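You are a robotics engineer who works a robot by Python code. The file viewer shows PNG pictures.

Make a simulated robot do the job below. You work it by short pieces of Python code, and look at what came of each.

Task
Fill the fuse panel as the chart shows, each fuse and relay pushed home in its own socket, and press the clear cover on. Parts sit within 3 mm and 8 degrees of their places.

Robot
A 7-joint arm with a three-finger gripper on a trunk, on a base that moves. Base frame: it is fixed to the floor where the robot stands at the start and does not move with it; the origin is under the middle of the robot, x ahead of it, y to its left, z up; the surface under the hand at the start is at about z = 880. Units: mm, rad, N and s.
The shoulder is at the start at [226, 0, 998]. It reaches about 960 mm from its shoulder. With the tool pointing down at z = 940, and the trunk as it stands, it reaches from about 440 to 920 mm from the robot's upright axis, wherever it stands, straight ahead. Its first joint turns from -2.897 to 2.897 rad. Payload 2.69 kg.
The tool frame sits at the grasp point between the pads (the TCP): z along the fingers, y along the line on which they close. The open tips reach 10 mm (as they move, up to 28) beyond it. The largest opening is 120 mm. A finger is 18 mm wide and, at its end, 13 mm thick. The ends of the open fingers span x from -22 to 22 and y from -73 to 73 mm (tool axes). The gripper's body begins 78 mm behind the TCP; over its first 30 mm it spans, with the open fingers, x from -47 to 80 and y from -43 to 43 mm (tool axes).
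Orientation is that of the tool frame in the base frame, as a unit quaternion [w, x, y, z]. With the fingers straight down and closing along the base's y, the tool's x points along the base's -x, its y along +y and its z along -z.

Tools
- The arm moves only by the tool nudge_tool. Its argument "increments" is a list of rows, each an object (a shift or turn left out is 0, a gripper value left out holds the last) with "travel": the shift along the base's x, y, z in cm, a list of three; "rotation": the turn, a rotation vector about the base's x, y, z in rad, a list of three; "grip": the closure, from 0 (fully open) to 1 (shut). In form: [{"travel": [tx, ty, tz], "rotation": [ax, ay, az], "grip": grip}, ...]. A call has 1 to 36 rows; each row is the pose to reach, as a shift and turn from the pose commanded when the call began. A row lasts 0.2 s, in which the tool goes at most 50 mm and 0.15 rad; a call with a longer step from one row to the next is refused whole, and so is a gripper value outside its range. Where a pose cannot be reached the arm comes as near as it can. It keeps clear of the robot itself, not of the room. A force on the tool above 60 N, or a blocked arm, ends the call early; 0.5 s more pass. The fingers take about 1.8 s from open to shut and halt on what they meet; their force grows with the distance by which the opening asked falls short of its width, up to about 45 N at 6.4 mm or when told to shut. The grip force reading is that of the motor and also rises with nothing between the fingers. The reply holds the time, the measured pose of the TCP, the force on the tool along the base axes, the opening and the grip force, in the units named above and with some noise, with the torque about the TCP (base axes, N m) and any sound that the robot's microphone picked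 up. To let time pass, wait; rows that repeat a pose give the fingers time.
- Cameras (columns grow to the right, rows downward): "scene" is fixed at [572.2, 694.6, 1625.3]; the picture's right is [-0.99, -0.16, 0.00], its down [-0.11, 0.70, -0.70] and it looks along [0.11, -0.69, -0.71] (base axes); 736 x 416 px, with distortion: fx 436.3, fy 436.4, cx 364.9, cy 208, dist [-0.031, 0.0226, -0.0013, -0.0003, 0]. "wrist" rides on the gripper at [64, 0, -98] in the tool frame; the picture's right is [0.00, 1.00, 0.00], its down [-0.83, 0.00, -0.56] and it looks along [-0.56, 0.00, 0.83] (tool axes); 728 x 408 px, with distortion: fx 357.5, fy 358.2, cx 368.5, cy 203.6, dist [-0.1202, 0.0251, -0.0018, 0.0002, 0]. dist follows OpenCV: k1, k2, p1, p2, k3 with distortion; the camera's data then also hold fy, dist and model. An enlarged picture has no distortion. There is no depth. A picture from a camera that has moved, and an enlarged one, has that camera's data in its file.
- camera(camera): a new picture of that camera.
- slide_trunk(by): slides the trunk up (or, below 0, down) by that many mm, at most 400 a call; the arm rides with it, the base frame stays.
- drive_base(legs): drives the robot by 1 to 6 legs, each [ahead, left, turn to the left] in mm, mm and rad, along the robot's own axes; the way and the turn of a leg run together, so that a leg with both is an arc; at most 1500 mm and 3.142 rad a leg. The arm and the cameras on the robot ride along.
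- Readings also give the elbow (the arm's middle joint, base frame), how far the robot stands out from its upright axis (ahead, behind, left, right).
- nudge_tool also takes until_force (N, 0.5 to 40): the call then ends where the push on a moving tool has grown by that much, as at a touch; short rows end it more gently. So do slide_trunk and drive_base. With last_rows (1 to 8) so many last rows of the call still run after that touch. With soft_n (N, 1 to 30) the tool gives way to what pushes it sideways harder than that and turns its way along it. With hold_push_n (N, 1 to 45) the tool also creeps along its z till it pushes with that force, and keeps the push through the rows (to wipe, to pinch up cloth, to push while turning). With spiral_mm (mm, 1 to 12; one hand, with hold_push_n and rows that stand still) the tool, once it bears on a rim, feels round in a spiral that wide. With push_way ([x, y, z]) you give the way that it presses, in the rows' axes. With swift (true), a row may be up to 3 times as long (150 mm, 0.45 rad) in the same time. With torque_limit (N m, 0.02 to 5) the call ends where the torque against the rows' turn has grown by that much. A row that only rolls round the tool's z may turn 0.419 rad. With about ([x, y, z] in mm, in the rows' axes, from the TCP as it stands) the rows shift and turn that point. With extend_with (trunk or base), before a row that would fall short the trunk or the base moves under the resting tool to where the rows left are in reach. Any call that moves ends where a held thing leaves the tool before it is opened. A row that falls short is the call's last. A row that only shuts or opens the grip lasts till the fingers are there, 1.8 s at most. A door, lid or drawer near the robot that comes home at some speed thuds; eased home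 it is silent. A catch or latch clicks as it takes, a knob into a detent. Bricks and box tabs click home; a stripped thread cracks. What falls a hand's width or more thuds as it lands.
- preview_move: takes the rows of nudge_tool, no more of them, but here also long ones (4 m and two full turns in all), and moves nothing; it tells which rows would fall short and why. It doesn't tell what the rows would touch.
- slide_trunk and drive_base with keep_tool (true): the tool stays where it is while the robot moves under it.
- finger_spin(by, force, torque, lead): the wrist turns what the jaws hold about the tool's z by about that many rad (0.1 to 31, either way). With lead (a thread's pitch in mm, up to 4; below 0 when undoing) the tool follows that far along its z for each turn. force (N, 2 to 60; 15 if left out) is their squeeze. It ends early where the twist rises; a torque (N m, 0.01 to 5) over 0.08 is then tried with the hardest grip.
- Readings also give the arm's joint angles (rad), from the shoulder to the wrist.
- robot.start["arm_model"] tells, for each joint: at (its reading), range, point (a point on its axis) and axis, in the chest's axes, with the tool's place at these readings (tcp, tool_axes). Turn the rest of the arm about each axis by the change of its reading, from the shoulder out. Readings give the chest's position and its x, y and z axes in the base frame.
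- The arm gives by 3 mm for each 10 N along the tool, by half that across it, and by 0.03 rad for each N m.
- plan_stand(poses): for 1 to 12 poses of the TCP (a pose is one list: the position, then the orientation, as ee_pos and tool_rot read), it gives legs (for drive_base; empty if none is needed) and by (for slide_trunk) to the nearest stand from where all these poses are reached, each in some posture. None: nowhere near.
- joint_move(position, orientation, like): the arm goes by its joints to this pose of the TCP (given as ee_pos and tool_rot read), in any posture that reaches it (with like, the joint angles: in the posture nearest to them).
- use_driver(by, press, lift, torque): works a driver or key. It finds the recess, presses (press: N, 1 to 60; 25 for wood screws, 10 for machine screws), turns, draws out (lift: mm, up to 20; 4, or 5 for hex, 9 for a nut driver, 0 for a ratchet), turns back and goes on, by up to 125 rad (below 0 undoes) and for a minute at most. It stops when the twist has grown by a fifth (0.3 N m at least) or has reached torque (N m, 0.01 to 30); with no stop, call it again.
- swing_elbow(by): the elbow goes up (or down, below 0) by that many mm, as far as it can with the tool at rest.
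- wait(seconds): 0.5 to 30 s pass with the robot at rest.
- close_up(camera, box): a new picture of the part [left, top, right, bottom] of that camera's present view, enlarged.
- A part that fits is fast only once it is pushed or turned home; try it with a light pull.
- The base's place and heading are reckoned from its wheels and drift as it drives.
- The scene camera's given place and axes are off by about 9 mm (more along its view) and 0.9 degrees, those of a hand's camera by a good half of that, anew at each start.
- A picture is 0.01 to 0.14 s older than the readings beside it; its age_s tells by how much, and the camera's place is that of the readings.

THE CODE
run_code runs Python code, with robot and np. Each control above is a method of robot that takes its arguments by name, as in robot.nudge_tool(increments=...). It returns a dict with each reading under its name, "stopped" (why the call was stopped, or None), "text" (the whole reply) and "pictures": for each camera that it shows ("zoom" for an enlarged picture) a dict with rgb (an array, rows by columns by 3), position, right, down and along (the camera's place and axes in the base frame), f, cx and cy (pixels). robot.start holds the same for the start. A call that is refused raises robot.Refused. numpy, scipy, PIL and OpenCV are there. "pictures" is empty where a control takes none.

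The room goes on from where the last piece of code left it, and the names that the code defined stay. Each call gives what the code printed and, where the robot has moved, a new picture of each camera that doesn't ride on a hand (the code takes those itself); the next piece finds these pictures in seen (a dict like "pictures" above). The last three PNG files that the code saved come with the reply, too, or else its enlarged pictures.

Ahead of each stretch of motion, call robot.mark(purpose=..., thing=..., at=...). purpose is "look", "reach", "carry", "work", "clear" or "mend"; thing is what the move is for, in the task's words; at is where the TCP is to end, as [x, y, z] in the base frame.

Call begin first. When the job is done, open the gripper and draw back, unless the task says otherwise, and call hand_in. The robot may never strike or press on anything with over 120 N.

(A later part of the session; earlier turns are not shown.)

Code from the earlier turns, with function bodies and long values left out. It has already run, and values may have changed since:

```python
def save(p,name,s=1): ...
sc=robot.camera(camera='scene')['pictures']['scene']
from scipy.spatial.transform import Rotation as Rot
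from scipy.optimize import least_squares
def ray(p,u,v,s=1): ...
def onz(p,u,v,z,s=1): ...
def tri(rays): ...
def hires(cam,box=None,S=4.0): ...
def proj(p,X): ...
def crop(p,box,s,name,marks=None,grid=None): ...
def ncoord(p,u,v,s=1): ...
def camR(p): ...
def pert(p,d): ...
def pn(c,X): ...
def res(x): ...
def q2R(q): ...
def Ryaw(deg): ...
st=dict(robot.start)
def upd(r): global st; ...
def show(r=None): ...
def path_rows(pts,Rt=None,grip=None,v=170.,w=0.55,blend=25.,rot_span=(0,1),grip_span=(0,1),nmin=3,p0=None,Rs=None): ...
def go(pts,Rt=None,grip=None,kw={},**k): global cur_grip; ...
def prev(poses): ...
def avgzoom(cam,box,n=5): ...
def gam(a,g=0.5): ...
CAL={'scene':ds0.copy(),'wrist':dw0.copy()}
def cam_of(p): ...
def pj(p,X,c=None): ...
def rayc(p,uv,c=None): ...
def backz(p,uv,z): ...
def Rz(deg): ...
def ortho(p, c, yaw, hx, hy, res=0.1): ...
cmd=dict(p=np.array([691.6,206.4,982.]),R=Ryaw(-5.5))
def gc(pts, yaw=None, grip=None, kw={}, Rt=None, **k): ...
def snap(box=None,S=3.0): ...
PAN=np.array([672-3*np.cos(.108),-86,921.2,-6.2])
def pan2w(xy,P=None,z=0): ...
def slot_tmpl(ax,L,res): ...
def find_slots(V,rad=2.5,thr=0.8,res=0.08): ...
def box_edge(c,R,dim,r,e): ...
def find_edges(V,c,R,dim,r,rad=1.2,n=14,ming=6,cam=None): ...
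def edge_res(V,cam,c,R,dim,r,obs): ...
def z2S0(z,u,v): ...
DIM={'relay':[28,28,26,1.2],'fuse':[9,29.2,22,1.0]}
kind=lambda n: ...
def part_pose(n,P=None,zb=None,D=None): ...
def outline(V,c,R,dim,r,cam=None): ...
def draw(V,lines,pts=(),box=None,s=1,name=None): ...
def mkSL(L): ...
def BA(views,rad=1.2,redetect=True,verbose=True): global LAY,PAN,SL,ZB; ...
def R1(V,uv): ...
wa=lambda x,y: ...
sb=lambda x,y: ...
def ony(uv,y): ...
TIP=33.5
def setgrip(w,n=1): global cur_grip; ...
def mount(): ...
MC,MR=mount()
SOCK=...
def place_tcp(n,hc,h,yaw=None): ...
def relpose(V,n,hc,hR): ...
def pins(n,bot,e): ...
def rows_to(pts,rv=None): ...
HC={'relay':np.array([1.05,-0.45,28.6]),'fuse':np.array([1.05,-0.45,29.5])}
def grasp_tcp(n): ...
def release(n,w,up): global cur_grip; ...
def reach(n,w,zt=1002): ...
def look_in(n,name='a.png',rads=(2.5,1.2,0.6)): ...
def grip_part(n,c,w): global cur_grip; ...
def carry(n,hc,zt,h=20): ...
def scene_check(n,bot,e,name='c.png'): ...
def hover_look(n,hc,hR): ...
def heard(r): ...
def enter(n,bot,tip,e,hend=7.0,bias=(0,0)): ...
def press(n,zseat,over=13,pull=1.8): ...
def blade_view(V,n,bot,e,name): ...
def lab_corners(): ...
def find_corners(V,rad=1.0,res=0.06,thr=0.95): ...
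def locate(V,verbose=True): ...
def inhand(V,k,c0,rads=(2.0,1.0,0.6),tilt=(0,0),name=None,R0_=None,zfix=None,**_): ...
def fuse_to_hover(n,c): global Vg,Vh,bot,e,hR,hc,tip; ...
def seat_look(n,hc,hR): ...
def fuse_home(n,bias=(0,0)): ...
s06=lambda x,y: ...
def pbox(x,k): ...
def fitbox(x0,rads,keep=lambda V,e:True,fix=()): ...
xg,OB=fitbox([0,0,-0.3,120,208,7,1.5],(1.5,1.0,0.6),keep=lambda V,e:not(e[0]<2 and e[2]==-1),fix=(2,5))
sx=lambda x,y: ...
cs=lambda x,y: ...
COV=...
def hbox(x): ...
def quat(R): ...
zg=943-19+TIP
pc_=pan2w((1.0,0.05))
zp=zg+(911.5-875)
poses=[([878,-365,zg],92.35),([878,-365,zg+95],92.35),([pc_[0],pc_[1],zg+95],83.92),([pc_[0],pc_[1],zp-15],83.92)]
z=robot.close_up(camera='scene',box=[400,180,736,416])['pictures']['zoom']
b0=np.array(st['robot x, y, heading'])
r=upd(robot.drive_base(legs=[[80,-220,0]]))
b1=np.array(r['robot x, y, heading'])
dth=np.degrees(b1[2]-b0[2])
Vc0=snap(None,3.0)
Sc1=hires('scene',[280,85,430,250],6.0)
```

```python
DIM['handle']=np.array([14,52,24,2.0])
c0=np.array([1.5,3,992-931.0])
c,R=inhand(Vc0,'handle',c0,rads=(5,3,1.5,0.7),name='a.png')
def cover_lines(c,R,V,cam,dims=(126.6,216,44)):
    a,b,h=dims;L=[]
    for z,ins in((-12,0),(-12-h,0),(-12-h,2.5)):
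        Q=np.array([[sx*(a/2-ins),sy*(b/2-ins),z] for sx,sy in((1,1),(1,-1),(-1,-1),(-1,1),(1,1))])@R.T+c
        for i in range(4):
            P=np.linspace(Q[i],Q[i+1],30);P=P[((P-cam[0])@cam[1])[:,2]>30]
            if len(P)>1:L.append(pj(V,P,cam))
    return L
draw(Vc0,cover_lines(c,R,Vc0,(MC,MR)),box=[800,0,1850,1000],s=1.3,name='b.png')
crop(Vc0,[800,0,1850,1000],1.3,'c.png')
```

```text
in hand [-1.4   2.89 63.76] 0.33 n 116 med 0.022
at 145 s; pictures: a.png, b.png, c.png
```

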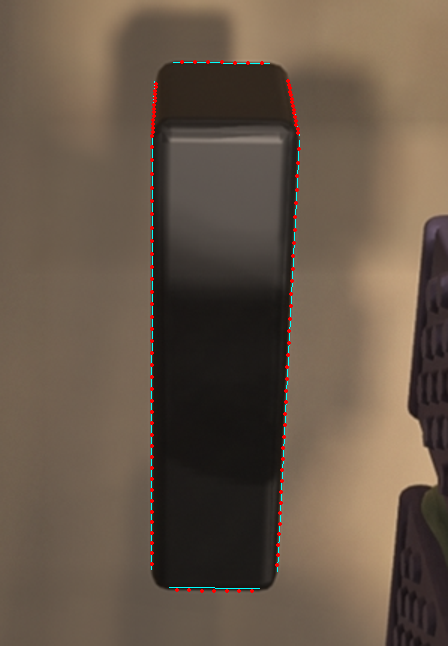

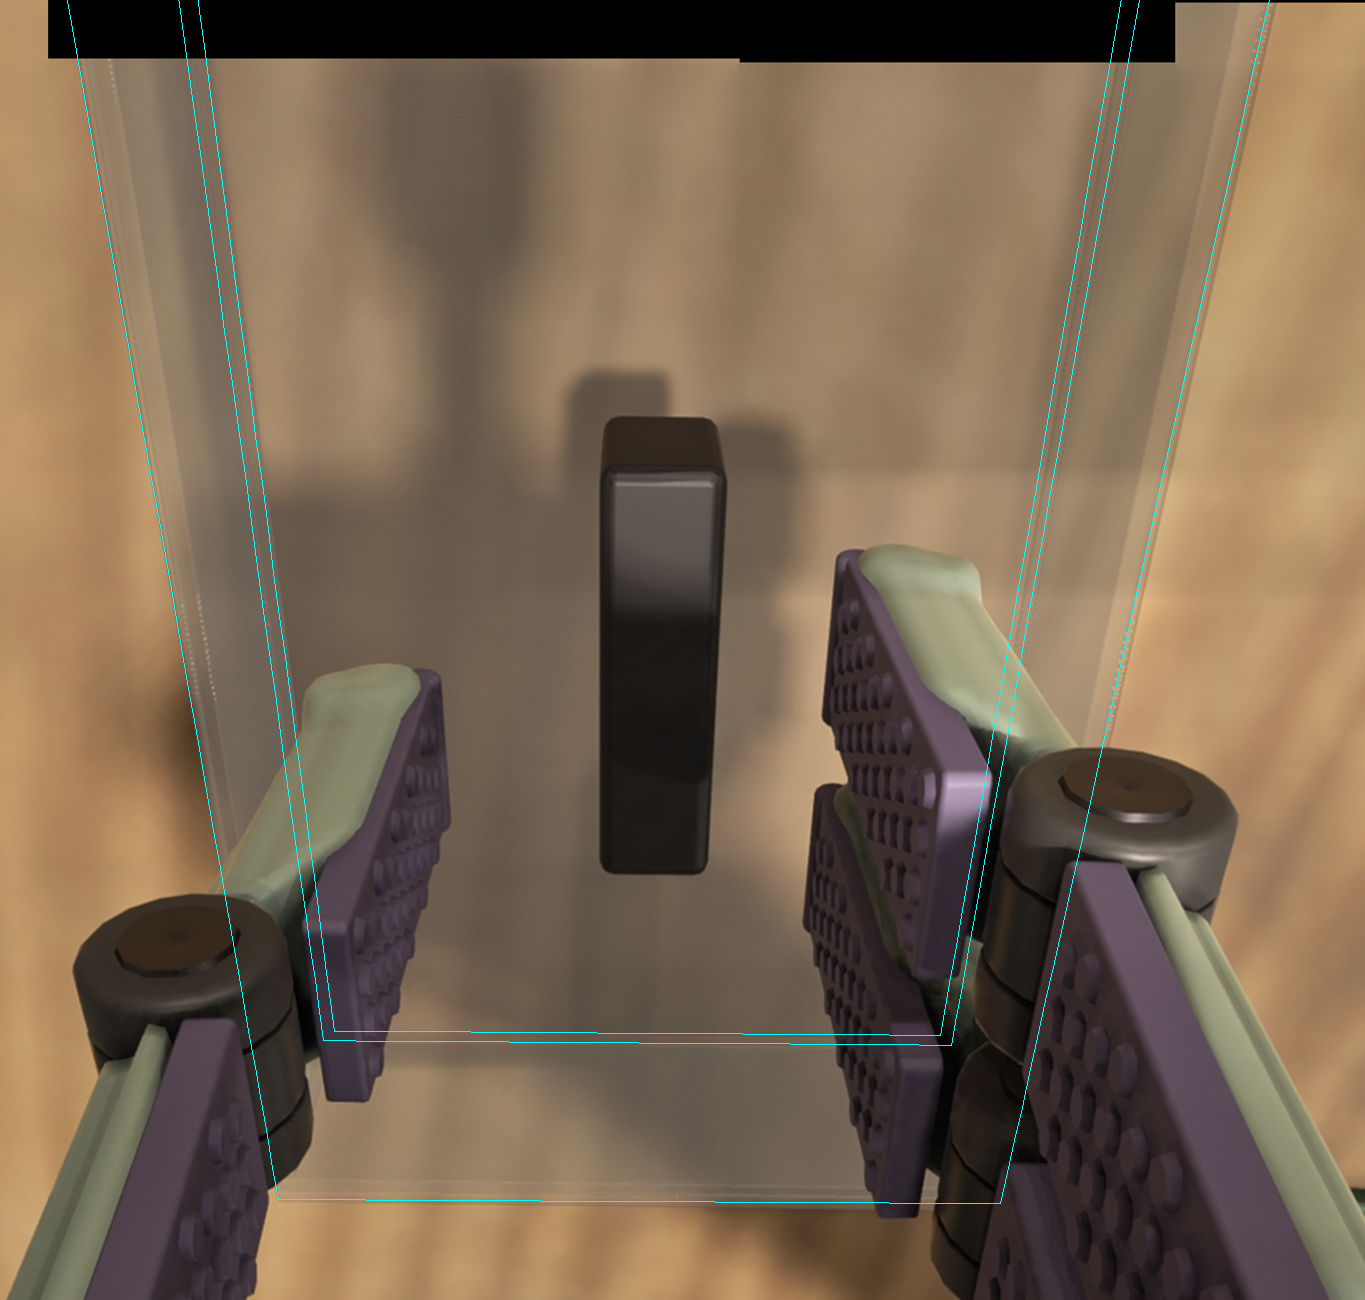

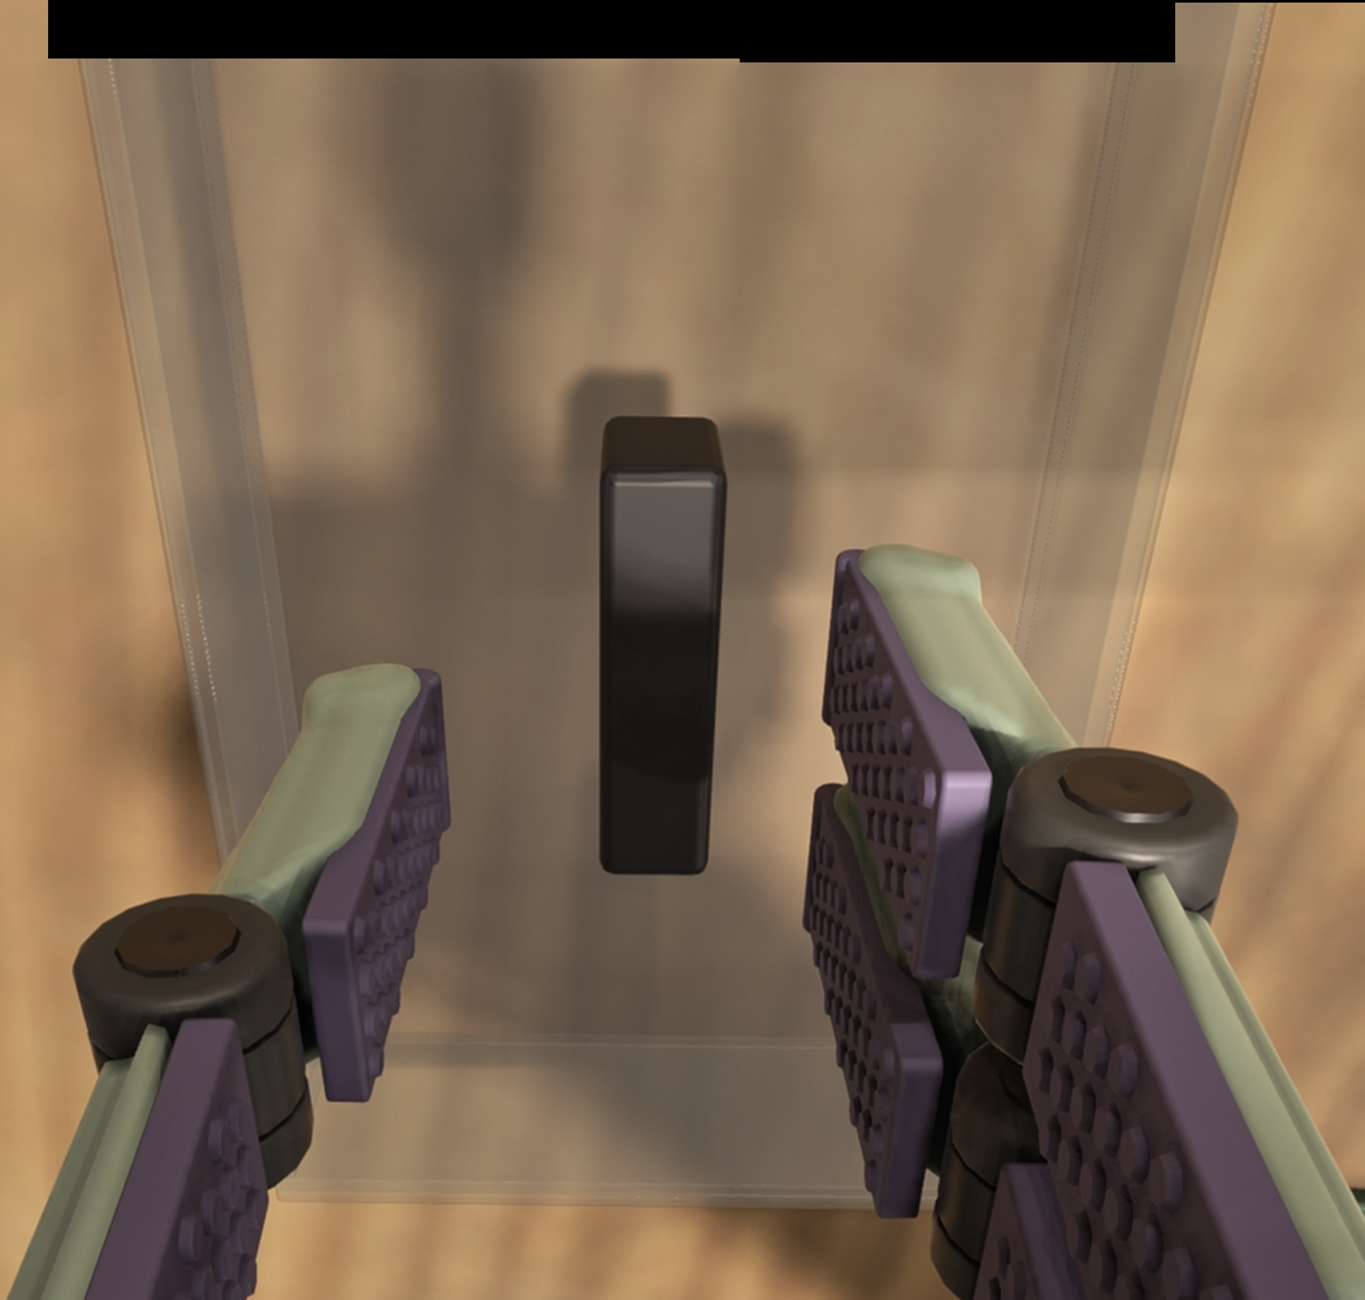

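```python
HC['handle']=np.array([1.0,-0.5,26.5])
tg=cmd['p']+cmd['R'].as_matrix()@(c-HC['handle']);print(tg)
robot.mark(purpose='reach',thing='clear cover',at=tg.tolist())
gc([tg],92.35-0.35,1-26/120,v=70)
setgrip(0)
Vc1=snap([120,0,620,380],3.0)
hc,hR=inhand(Vc1,'handle',HC['handle'].copy(),rads=(2.5,1.2,0.6),name='a.png')
draw(Vc1,cover_lines(hc,hR,Vc1,(MC,MR)),s=0.9,name='b.png')
z=robot.close_up(camera='scene',box=[265,85,385,153])['pictures']['zoom'];save(z,'c.png',1.8)
```

```text
[ 874.22 -362.44  954.74]
t 146.3 pos [874.2, -361.6, 956.3] yaw/tilt [92.19  0.08 -0.08] F [-0.6, 0.9, -0.5] T [-0.04, -0.01, 0.01] w 26.4 ff 0.4 stopped None
t 148.0 pos [874.2, -360.5, 956.1] yaw/tilt [92.19  0.09 -0.24] F [-0.6, 1.7, 0.9] T [0.06, -0.08, -0.02] w 14.0 ff 44.9 stopped None
in hand [ 1.73 -0.51 25.84] 0.01 n 98 med 0.04
at 148 s; pictures: scene, a.png, b.png, c.png
```

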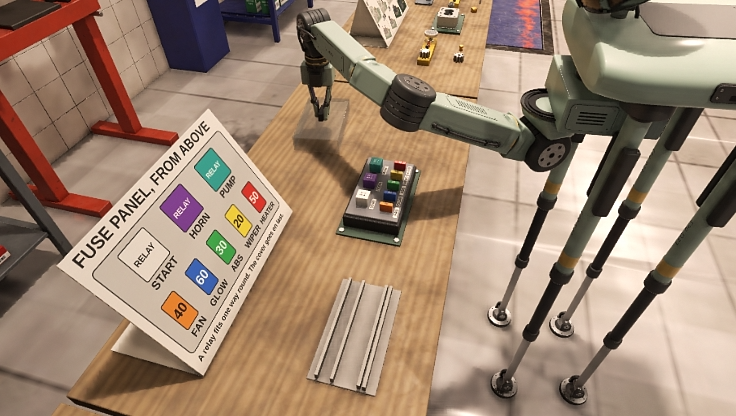

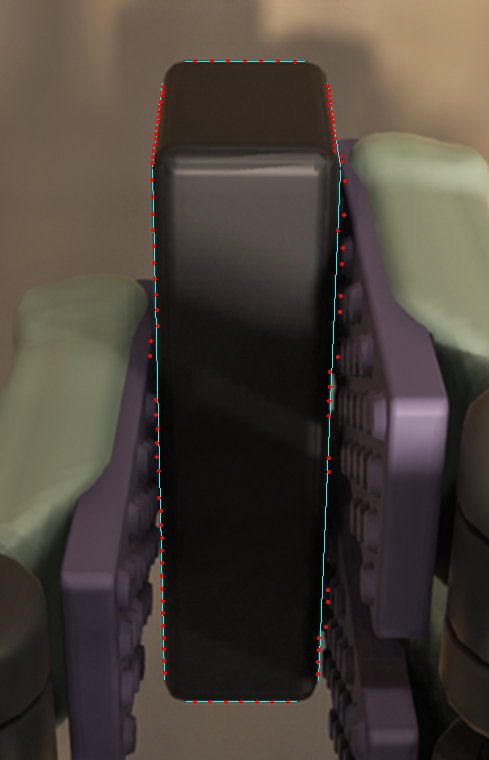

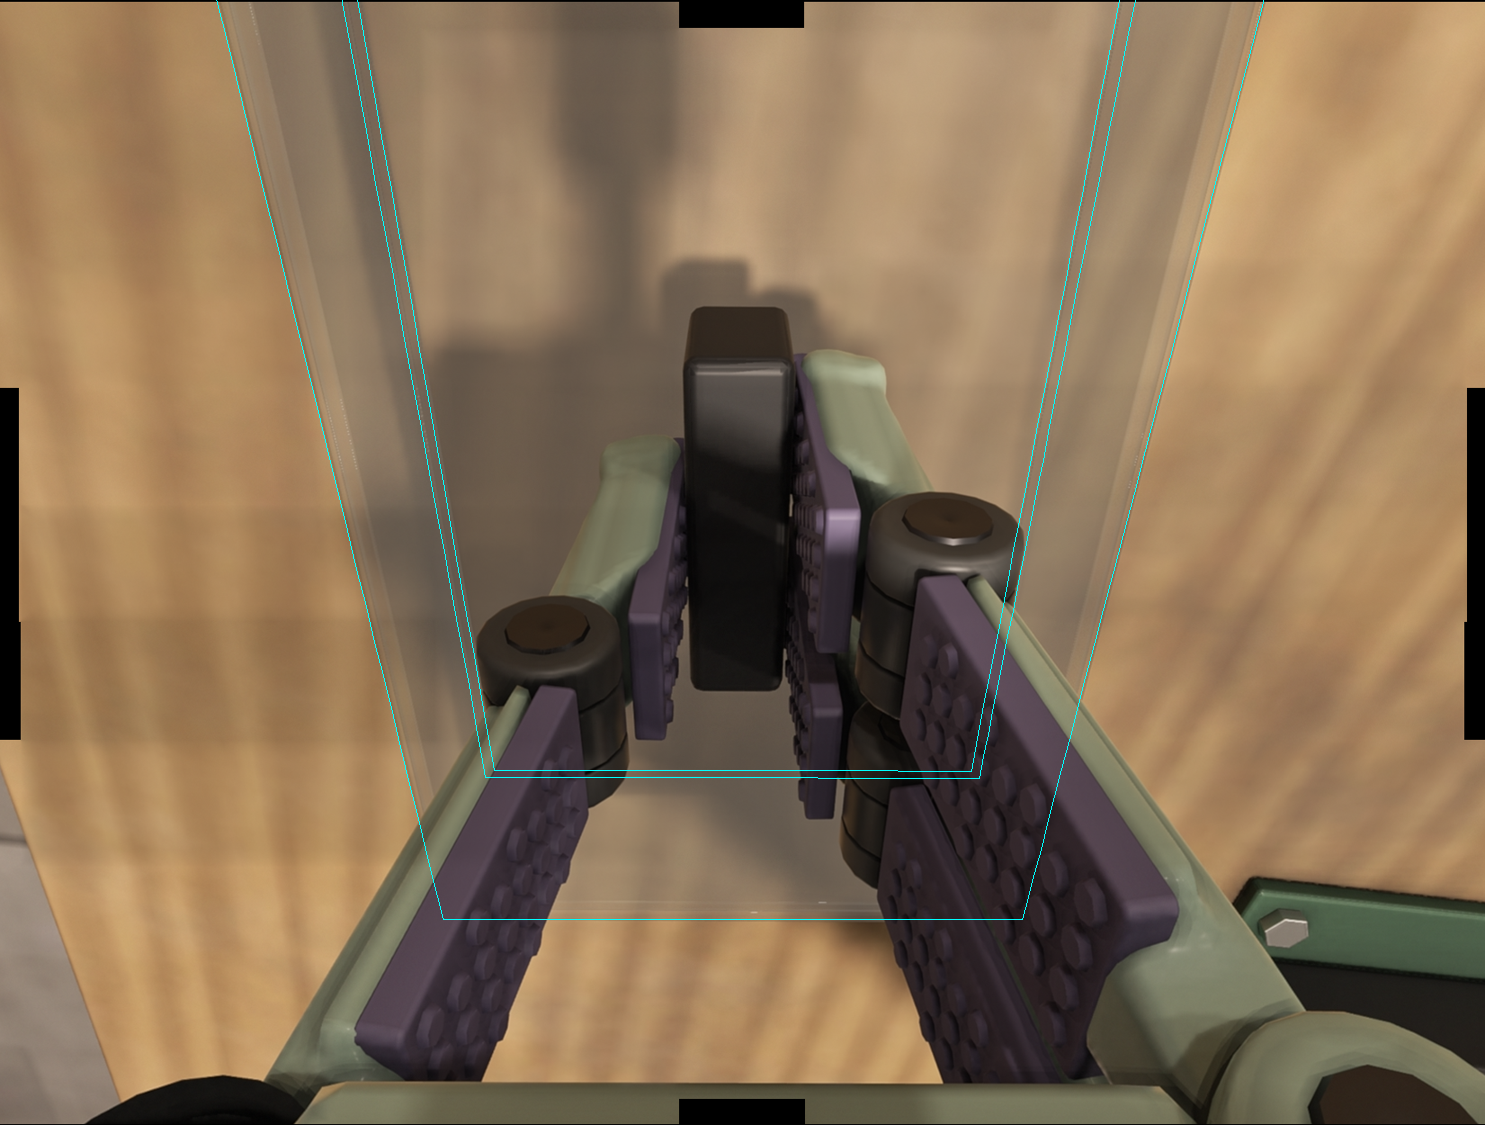

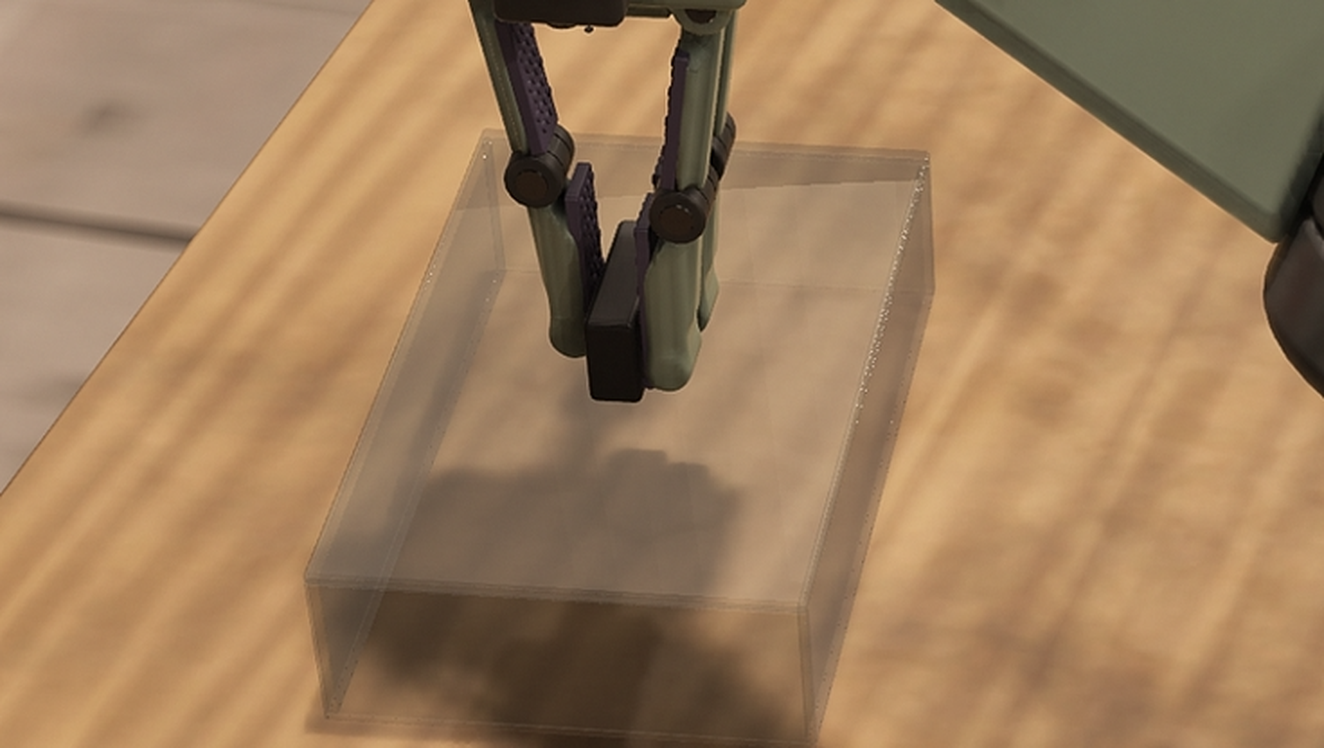

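```python
hw=cmd['p']+cmd['R'].as_matrix()@hc;odo=np.r_[hw[:2]-COV[:2],0];print(odo)
Rt=Ryaw(PAN[3]+90).as_matrix()
hv=pan2w((1.0,0.05),z=10+44+12)+odo-Rt@hc;print(hv)
robot.mark(purpose='carry',thing='clear cover',at=(hv-[0,0,18.5]).tolist())
p=cmd['p'];pts=[[p[0],p[1],1050],[hv[0],hv[1],1050],hv]
rows=path_rows(pts,Ryaw(PAN[3]+90),None,p0=cmd['p'],Rs=cmd['R'],v=180,blend=28,rot_span=(0.2,0.8))
t=robot.preview_move(increments=rows)['text'];assert t.startswith('every'),t
gc(pts,PAN[3]+90,v=180,blend=28,rot_span=(0.2,0.8))
Vc2=snap([120,0,620,380],3.0);save(Vc2,'a.png',0.9)
Sc2=hires('scene',[325,135,435,250],6.0);save(Sc2,'b.png',2)
```

```text
[-2.91  0.51  0.  ]
[ 665.36  -84.09 1011.94]
t 152.1 pos [666.0, -83.1, 1012.6] yaw/tilt [83.84  0.08 -0.09] F [-0.1, -1.2, -2.6] T [0.03, -0.04, 0.0] w 14.0 ff 44.7 stopped None
at 152 s; pictures: scene, a.png, b.png
```

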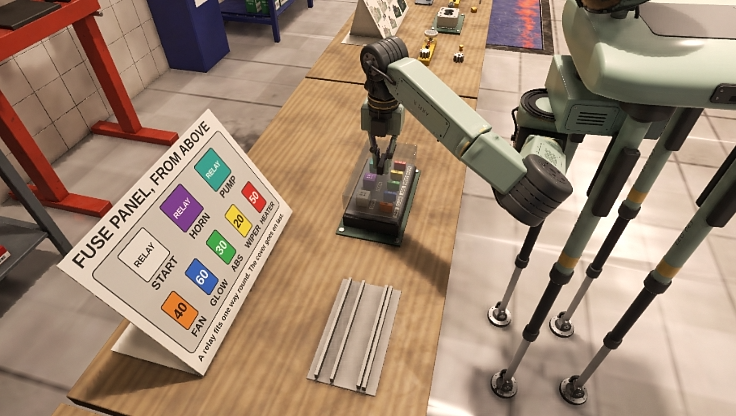

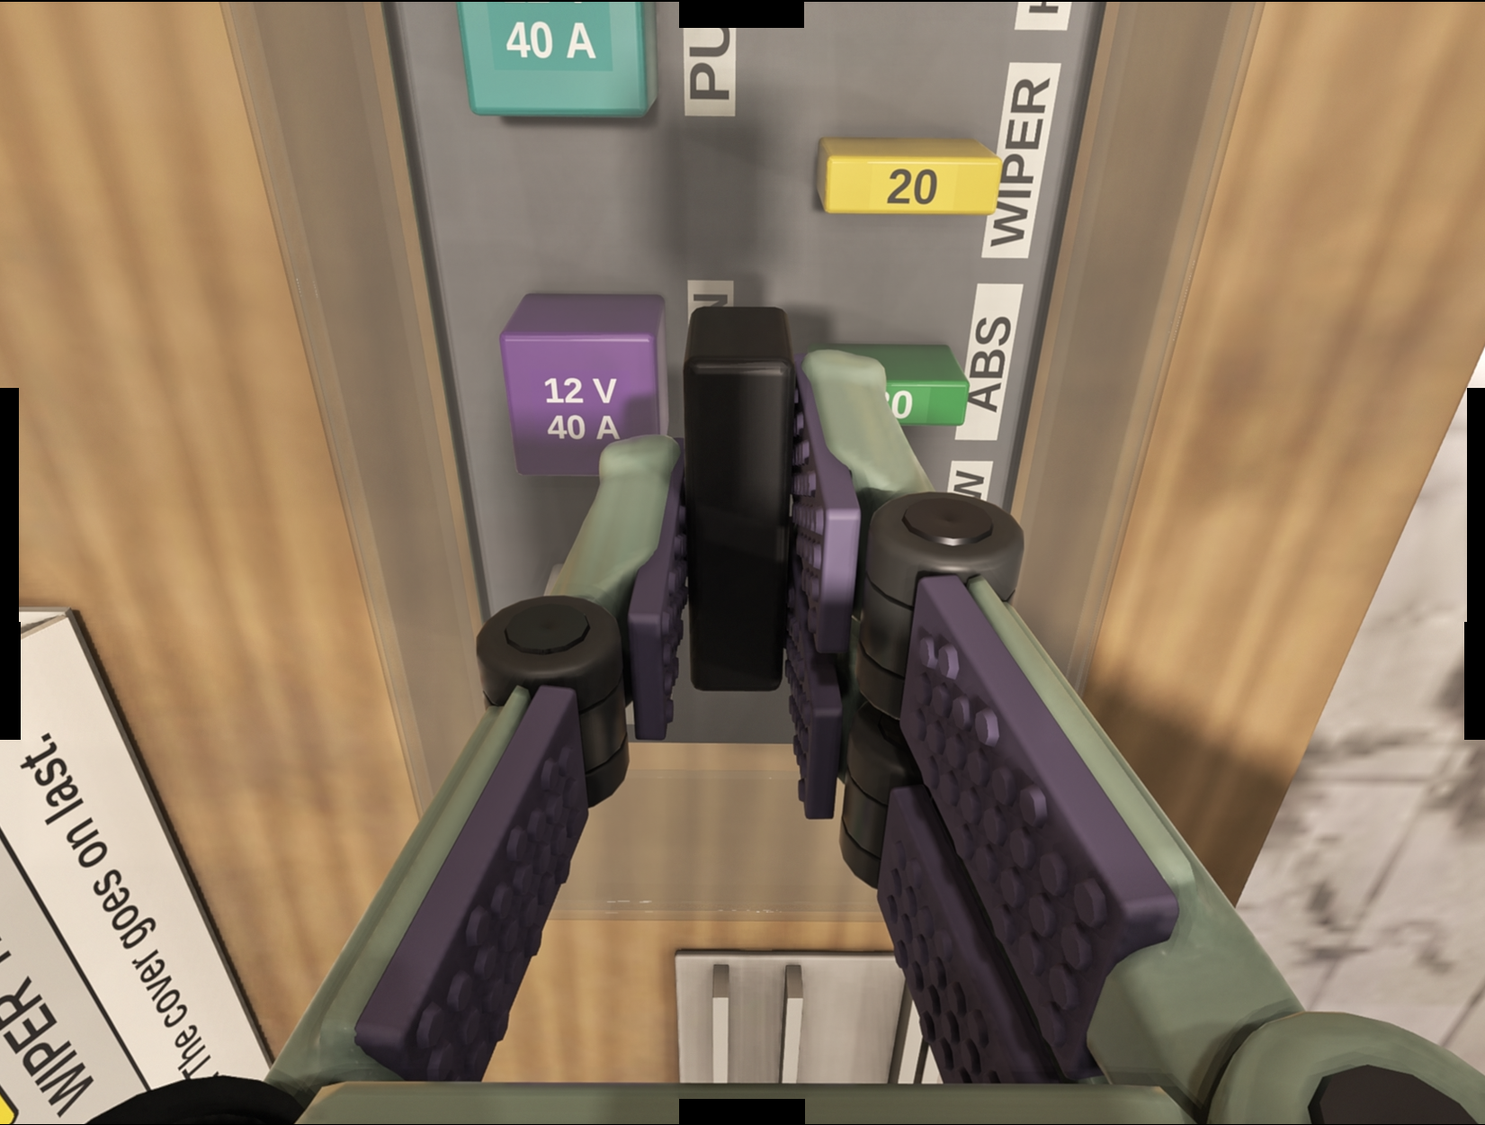

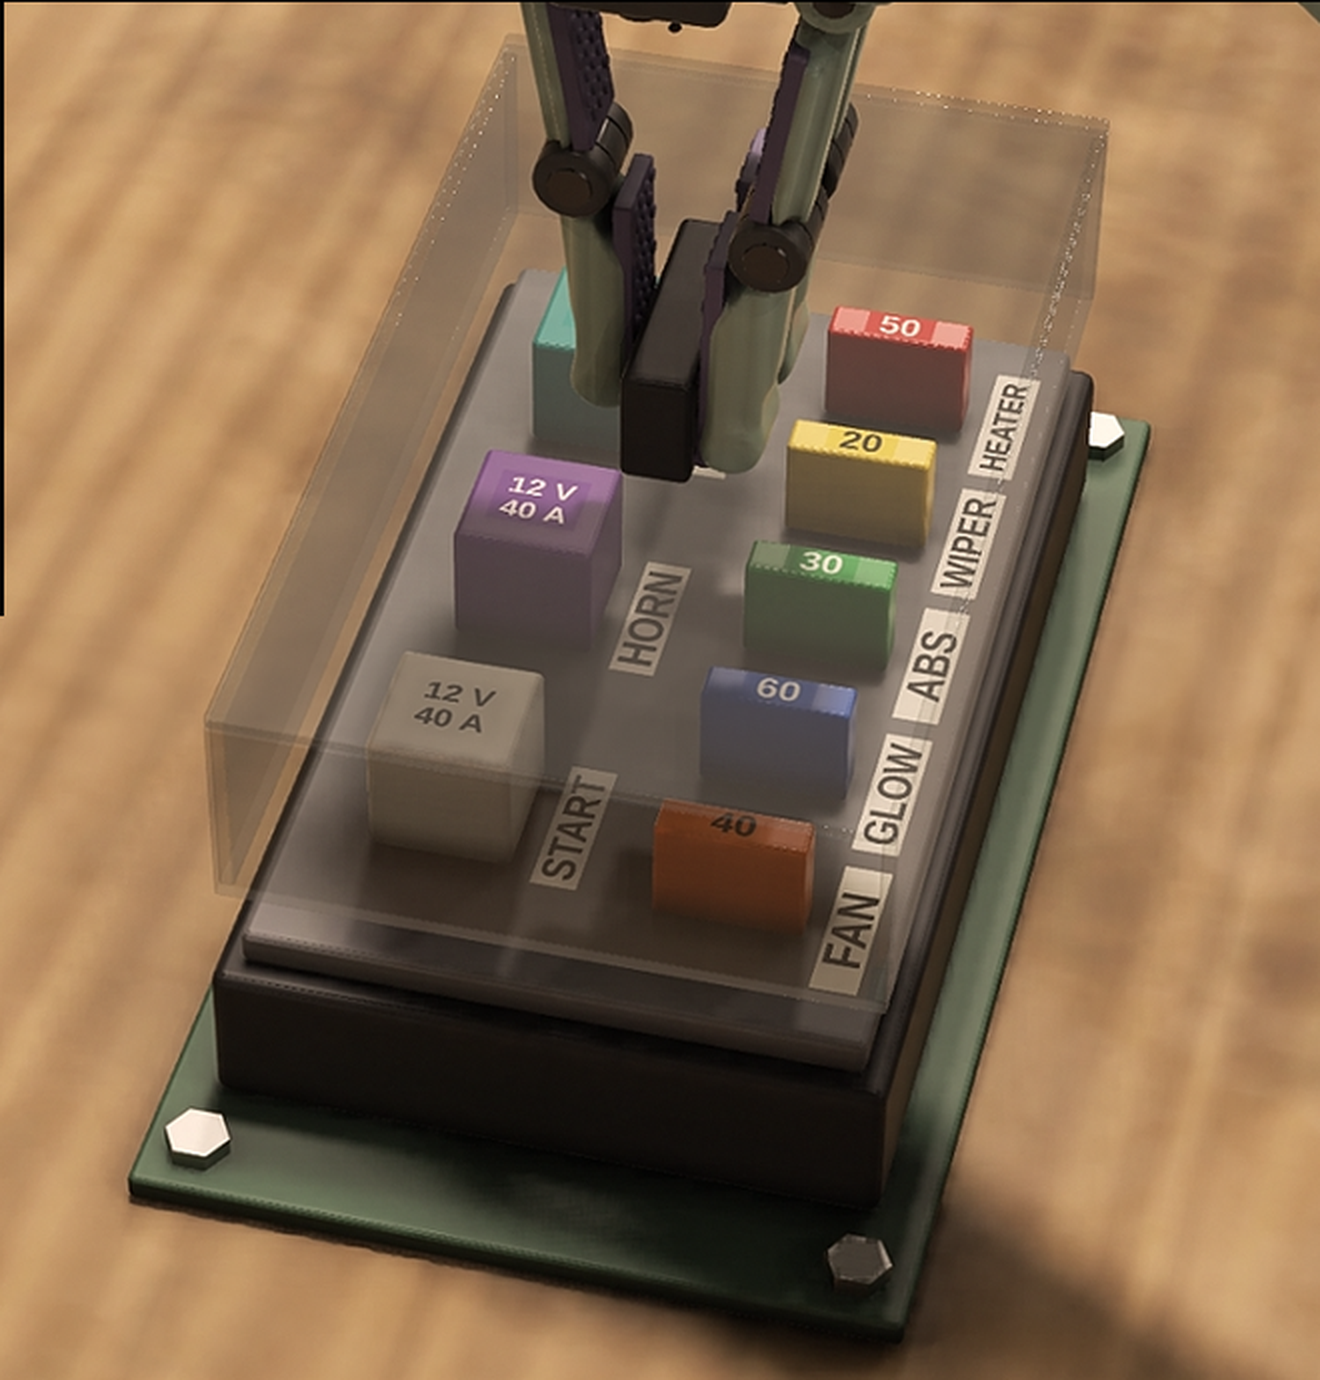

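```python
def seated(n,z0=-0.45):
    D=DIM[kind(n)];z0=z0 if kind(n)=='relay' else -0.75
    return pan2w(SOCK[n],z=z0+D[2]/2),Rz(PAN[3]-90),D[:3],D[3]
def locate2(V,parts,d0=None,rads=((4,3),(2,1.5),(1,0.8),(0.6,0.5))):
    V['dv']=np.r_[camR(V).T@(-odo),0,0,0] if d0 is None else d0;C=lab_corners()
    for re_,rc in rads:
        cs=find_corners(V,rc,thr=0.93);OB=[(seated(m),find_edges(V,*seated(m),rad=re_,ming=4)) for m in parts]
        OB.append((pbox(xg,0),[o for o in find_edges(V,*pbox(xg,0),rad=min(re_,1.0),n=4,ming=3) if o[0][0]<2 and o[0][2]==1]))
        X=np.array([pan2w(C[k]) for k in cs]).reshape(-1,3);U=np.array(list(cs.values())).reshape(-1,2)
        def f(d,raw=False):
            cam=pert(V,CAL['wrist']+d);e=((pj(V,X,cam)-U)/V['f']*np.linalg.norm(X-cam[0],axis=1)[:,None]).ravel() if len(X) else np.zeros(0)
            g=np.concatenate([edge_res(V,cam,*b,o) for b,o in OB])
            return (e,g) if raw else np.r_[e/0.04,g/0.15,d[:3]/5,d[3:]/0.004]
        V['dv']=least_squares(f,V['dv'],loss='cauchy',x_scale=[1,1,1,.003,.003,.003]).x
    e,g=f(V['dv'],True);print('corners',len(cs),np.median(abs(e)).round(3),'edges',len(g),np.median(abs(g)).round(3),'dv',V['dv'][:3],np.degrees(V['dv'][3:]))
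    c,R=cam_of(V);Rt=R@MR.T;return c-Rt@MC,Rt,OB,cs
pt,Rt,OB,cs=locate2(Vc2,['purple','teal','yellow','green'])
hc2,hR2=inhand(Vc2,'handle',hc.copy(),rads=(1.2,0.6))
def cover_rel(pt,Rt,hc,hR):
    R=Rt@hR;b=pt+Rt@hc-R[:,2]*56;Rp=Rz(PAN[3])
    rel=Rp.T@(b-pan2w((1.0,0.05)));e=Rot.from_matrix(Rp.T@R).as_rotvec();print('cover bottom',rel,'rot',np.degrees(e));return rel,e
print(pt-cmd['p']);cover_rel(pt,Rt,hc,hR);rel,e=cover_rel(pt,Rt,hc2,hR2)
draw(Vc2,sum([outline(Vc2,*b) for b,o in OB],[])+cover_lines(hc,hR,Vc2,(MC,MR)),list(cs.values()),s=0.9,name='a.png')
draw(Sc2,cover_lines(pt+Rt@hc,Rt@hR,Sc2,cam_of(Sc2))+outline(Sc2,*pbox(xg,0)),box=[80,330,480,560],s=3.7,name='b.png')
crop(Sc2,[80,330,480,560],3.7,'c.png')
```

```text
corners 16 0.041 edges 255 0.068 dv [-3.   -2.18 -0.48] [-0.03  0.05 -0.05]
in hand [ 1.73 -0.49 25.86] -0.02 n 107 med 0.068
[ 3.39 -2.53  1.02]
cover bottom [ 0.88 -2.28 11.03] rot [-0.23 -0.13  0.16]
cover bottom [ 0.85 -2.28 11.02] rot [-0.23 -0.13  0.19]
at 152 s; pictures: a.png, b.png, c.png
```

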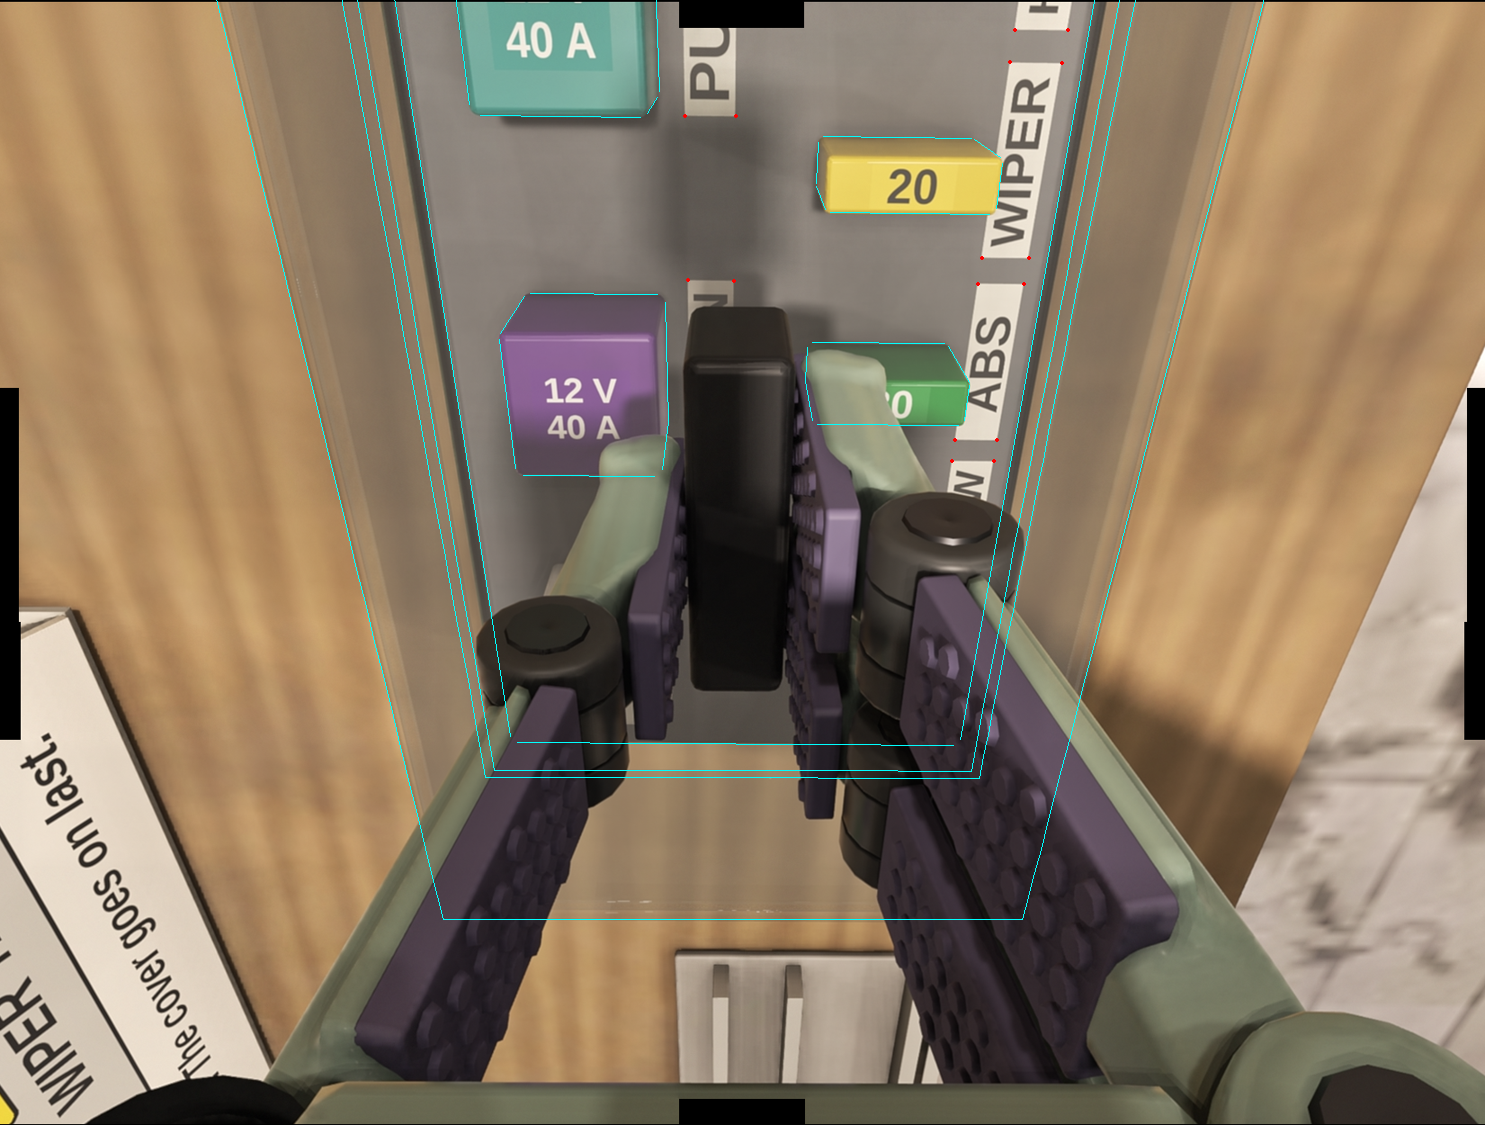

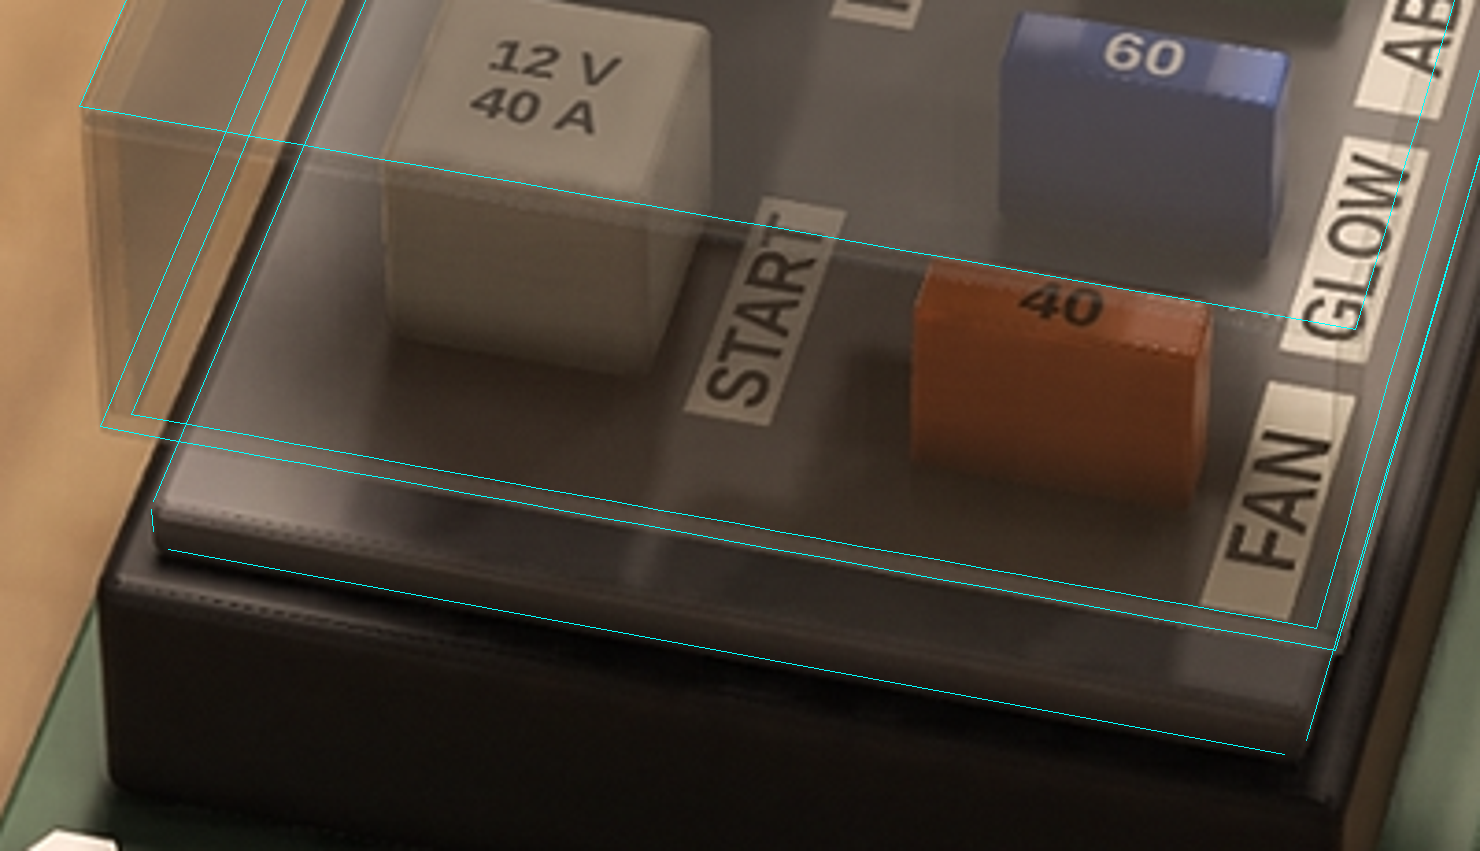

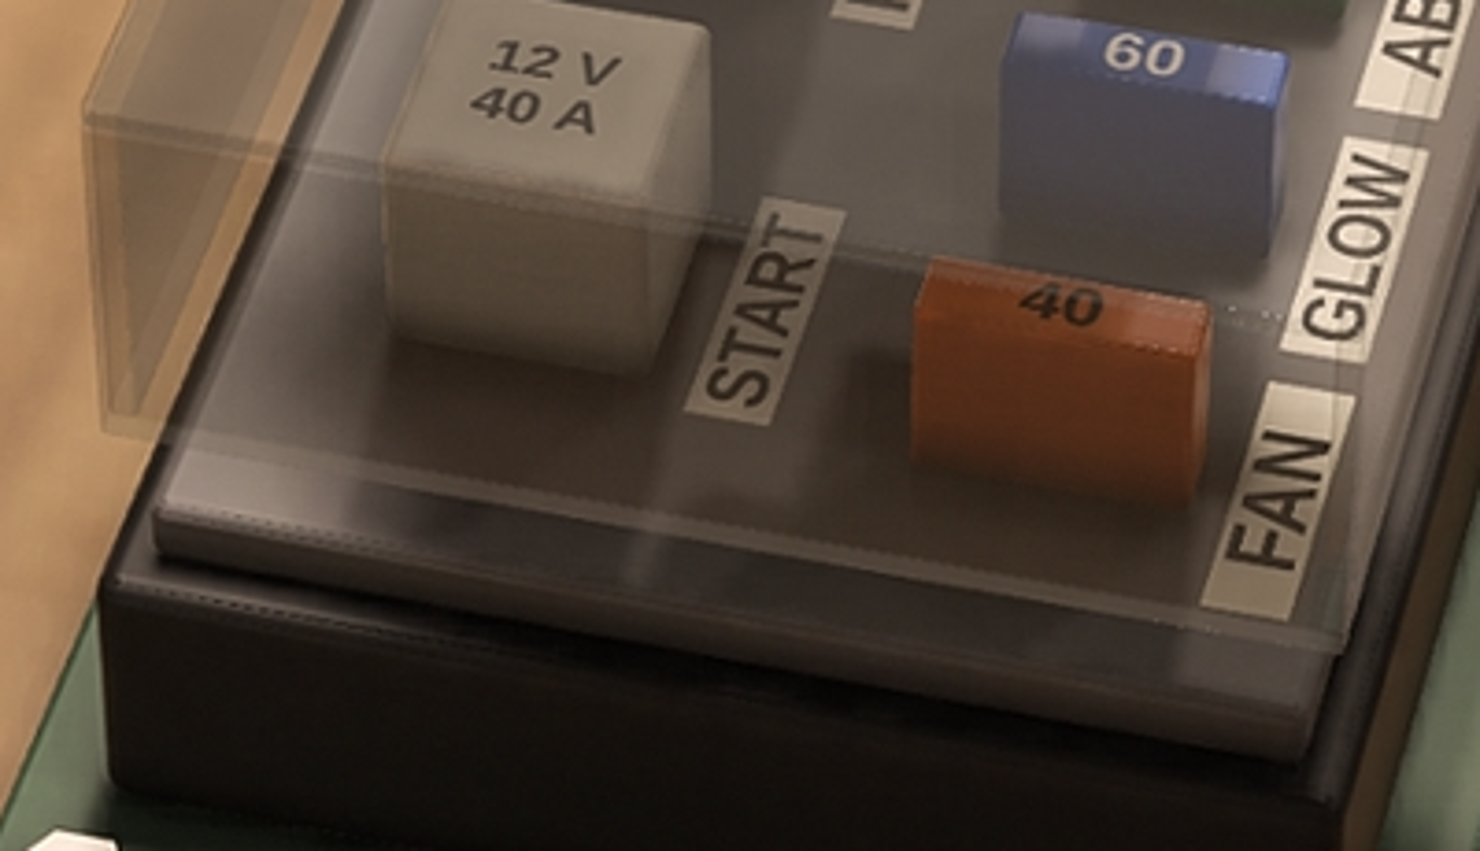

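```python
d=Rz(PAN[3])@np.array([-0.7,2.0,0]);p=cmd['p'].copy();rv=np.radians([0,0,-0.22]);z_read0=st['ee_pos'][2]
pts=[p+d*0.7-[0,0,2],p+d-[0,0,4.5]]+[p+d-[0,0,z] for z in np.arange(7,21.1,2)]
r=upd(robot.nudge_tool(increments=rows_to(pts,rv),until_force=5));show(r);print(heard(r))
cmd['R']=Rot.from_rotvec(rv)*cmd['R']
Vc3=snap([120,0,620,380],3.0)
pt3,Rt3,OB,cs=locate2(Vc3,['purple','teal','yellow','green'],d0=Vc2['dv'].copy())
hc3,hR3=inhand(Vc3,'handle',hc.copy(),rads=(1.2,0.6));rel,e=cover_rel(pt3,Rt3,hc3,hR3)
cmd['p']=pts[-1] if not r['stopped'] else np.r_[(p+d)[:2],p[2]-(pt[2]-pt3[2])]
save(Vc3,'a.png',0.8)
Sc3=hires('scene',[325,135,435,250],6.0);save(Sc3,'b.png',2)
```

```text
t 154.8 pos [665.0, -81.1, 993.6] yaw/tilt [83.84 -0.01 -0.16] F [0.1, 2.4, -4.0] T [0.21, 0.19, -0.07] w 14.0 ff 44.8 stopped stopped in row 10: the force on the tool changed by as much as was asked; the commanded pose now lies on the row's line, as far along as the tool got
['heard: snap']
corners 16 0.036 edges 253 0.071 dv [-3.58 -1.29 -1.15] [-0.11 -0.09 -0.03]
in hand [ 1.73 -0.47 25.85] -0.04 n 109 med 0.067
cover bottom [ 0.29  0.09 -7.47] rot [-0.09 -0.24  0.12]
at 155 s; pictures: scene, a.png, b.png
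```

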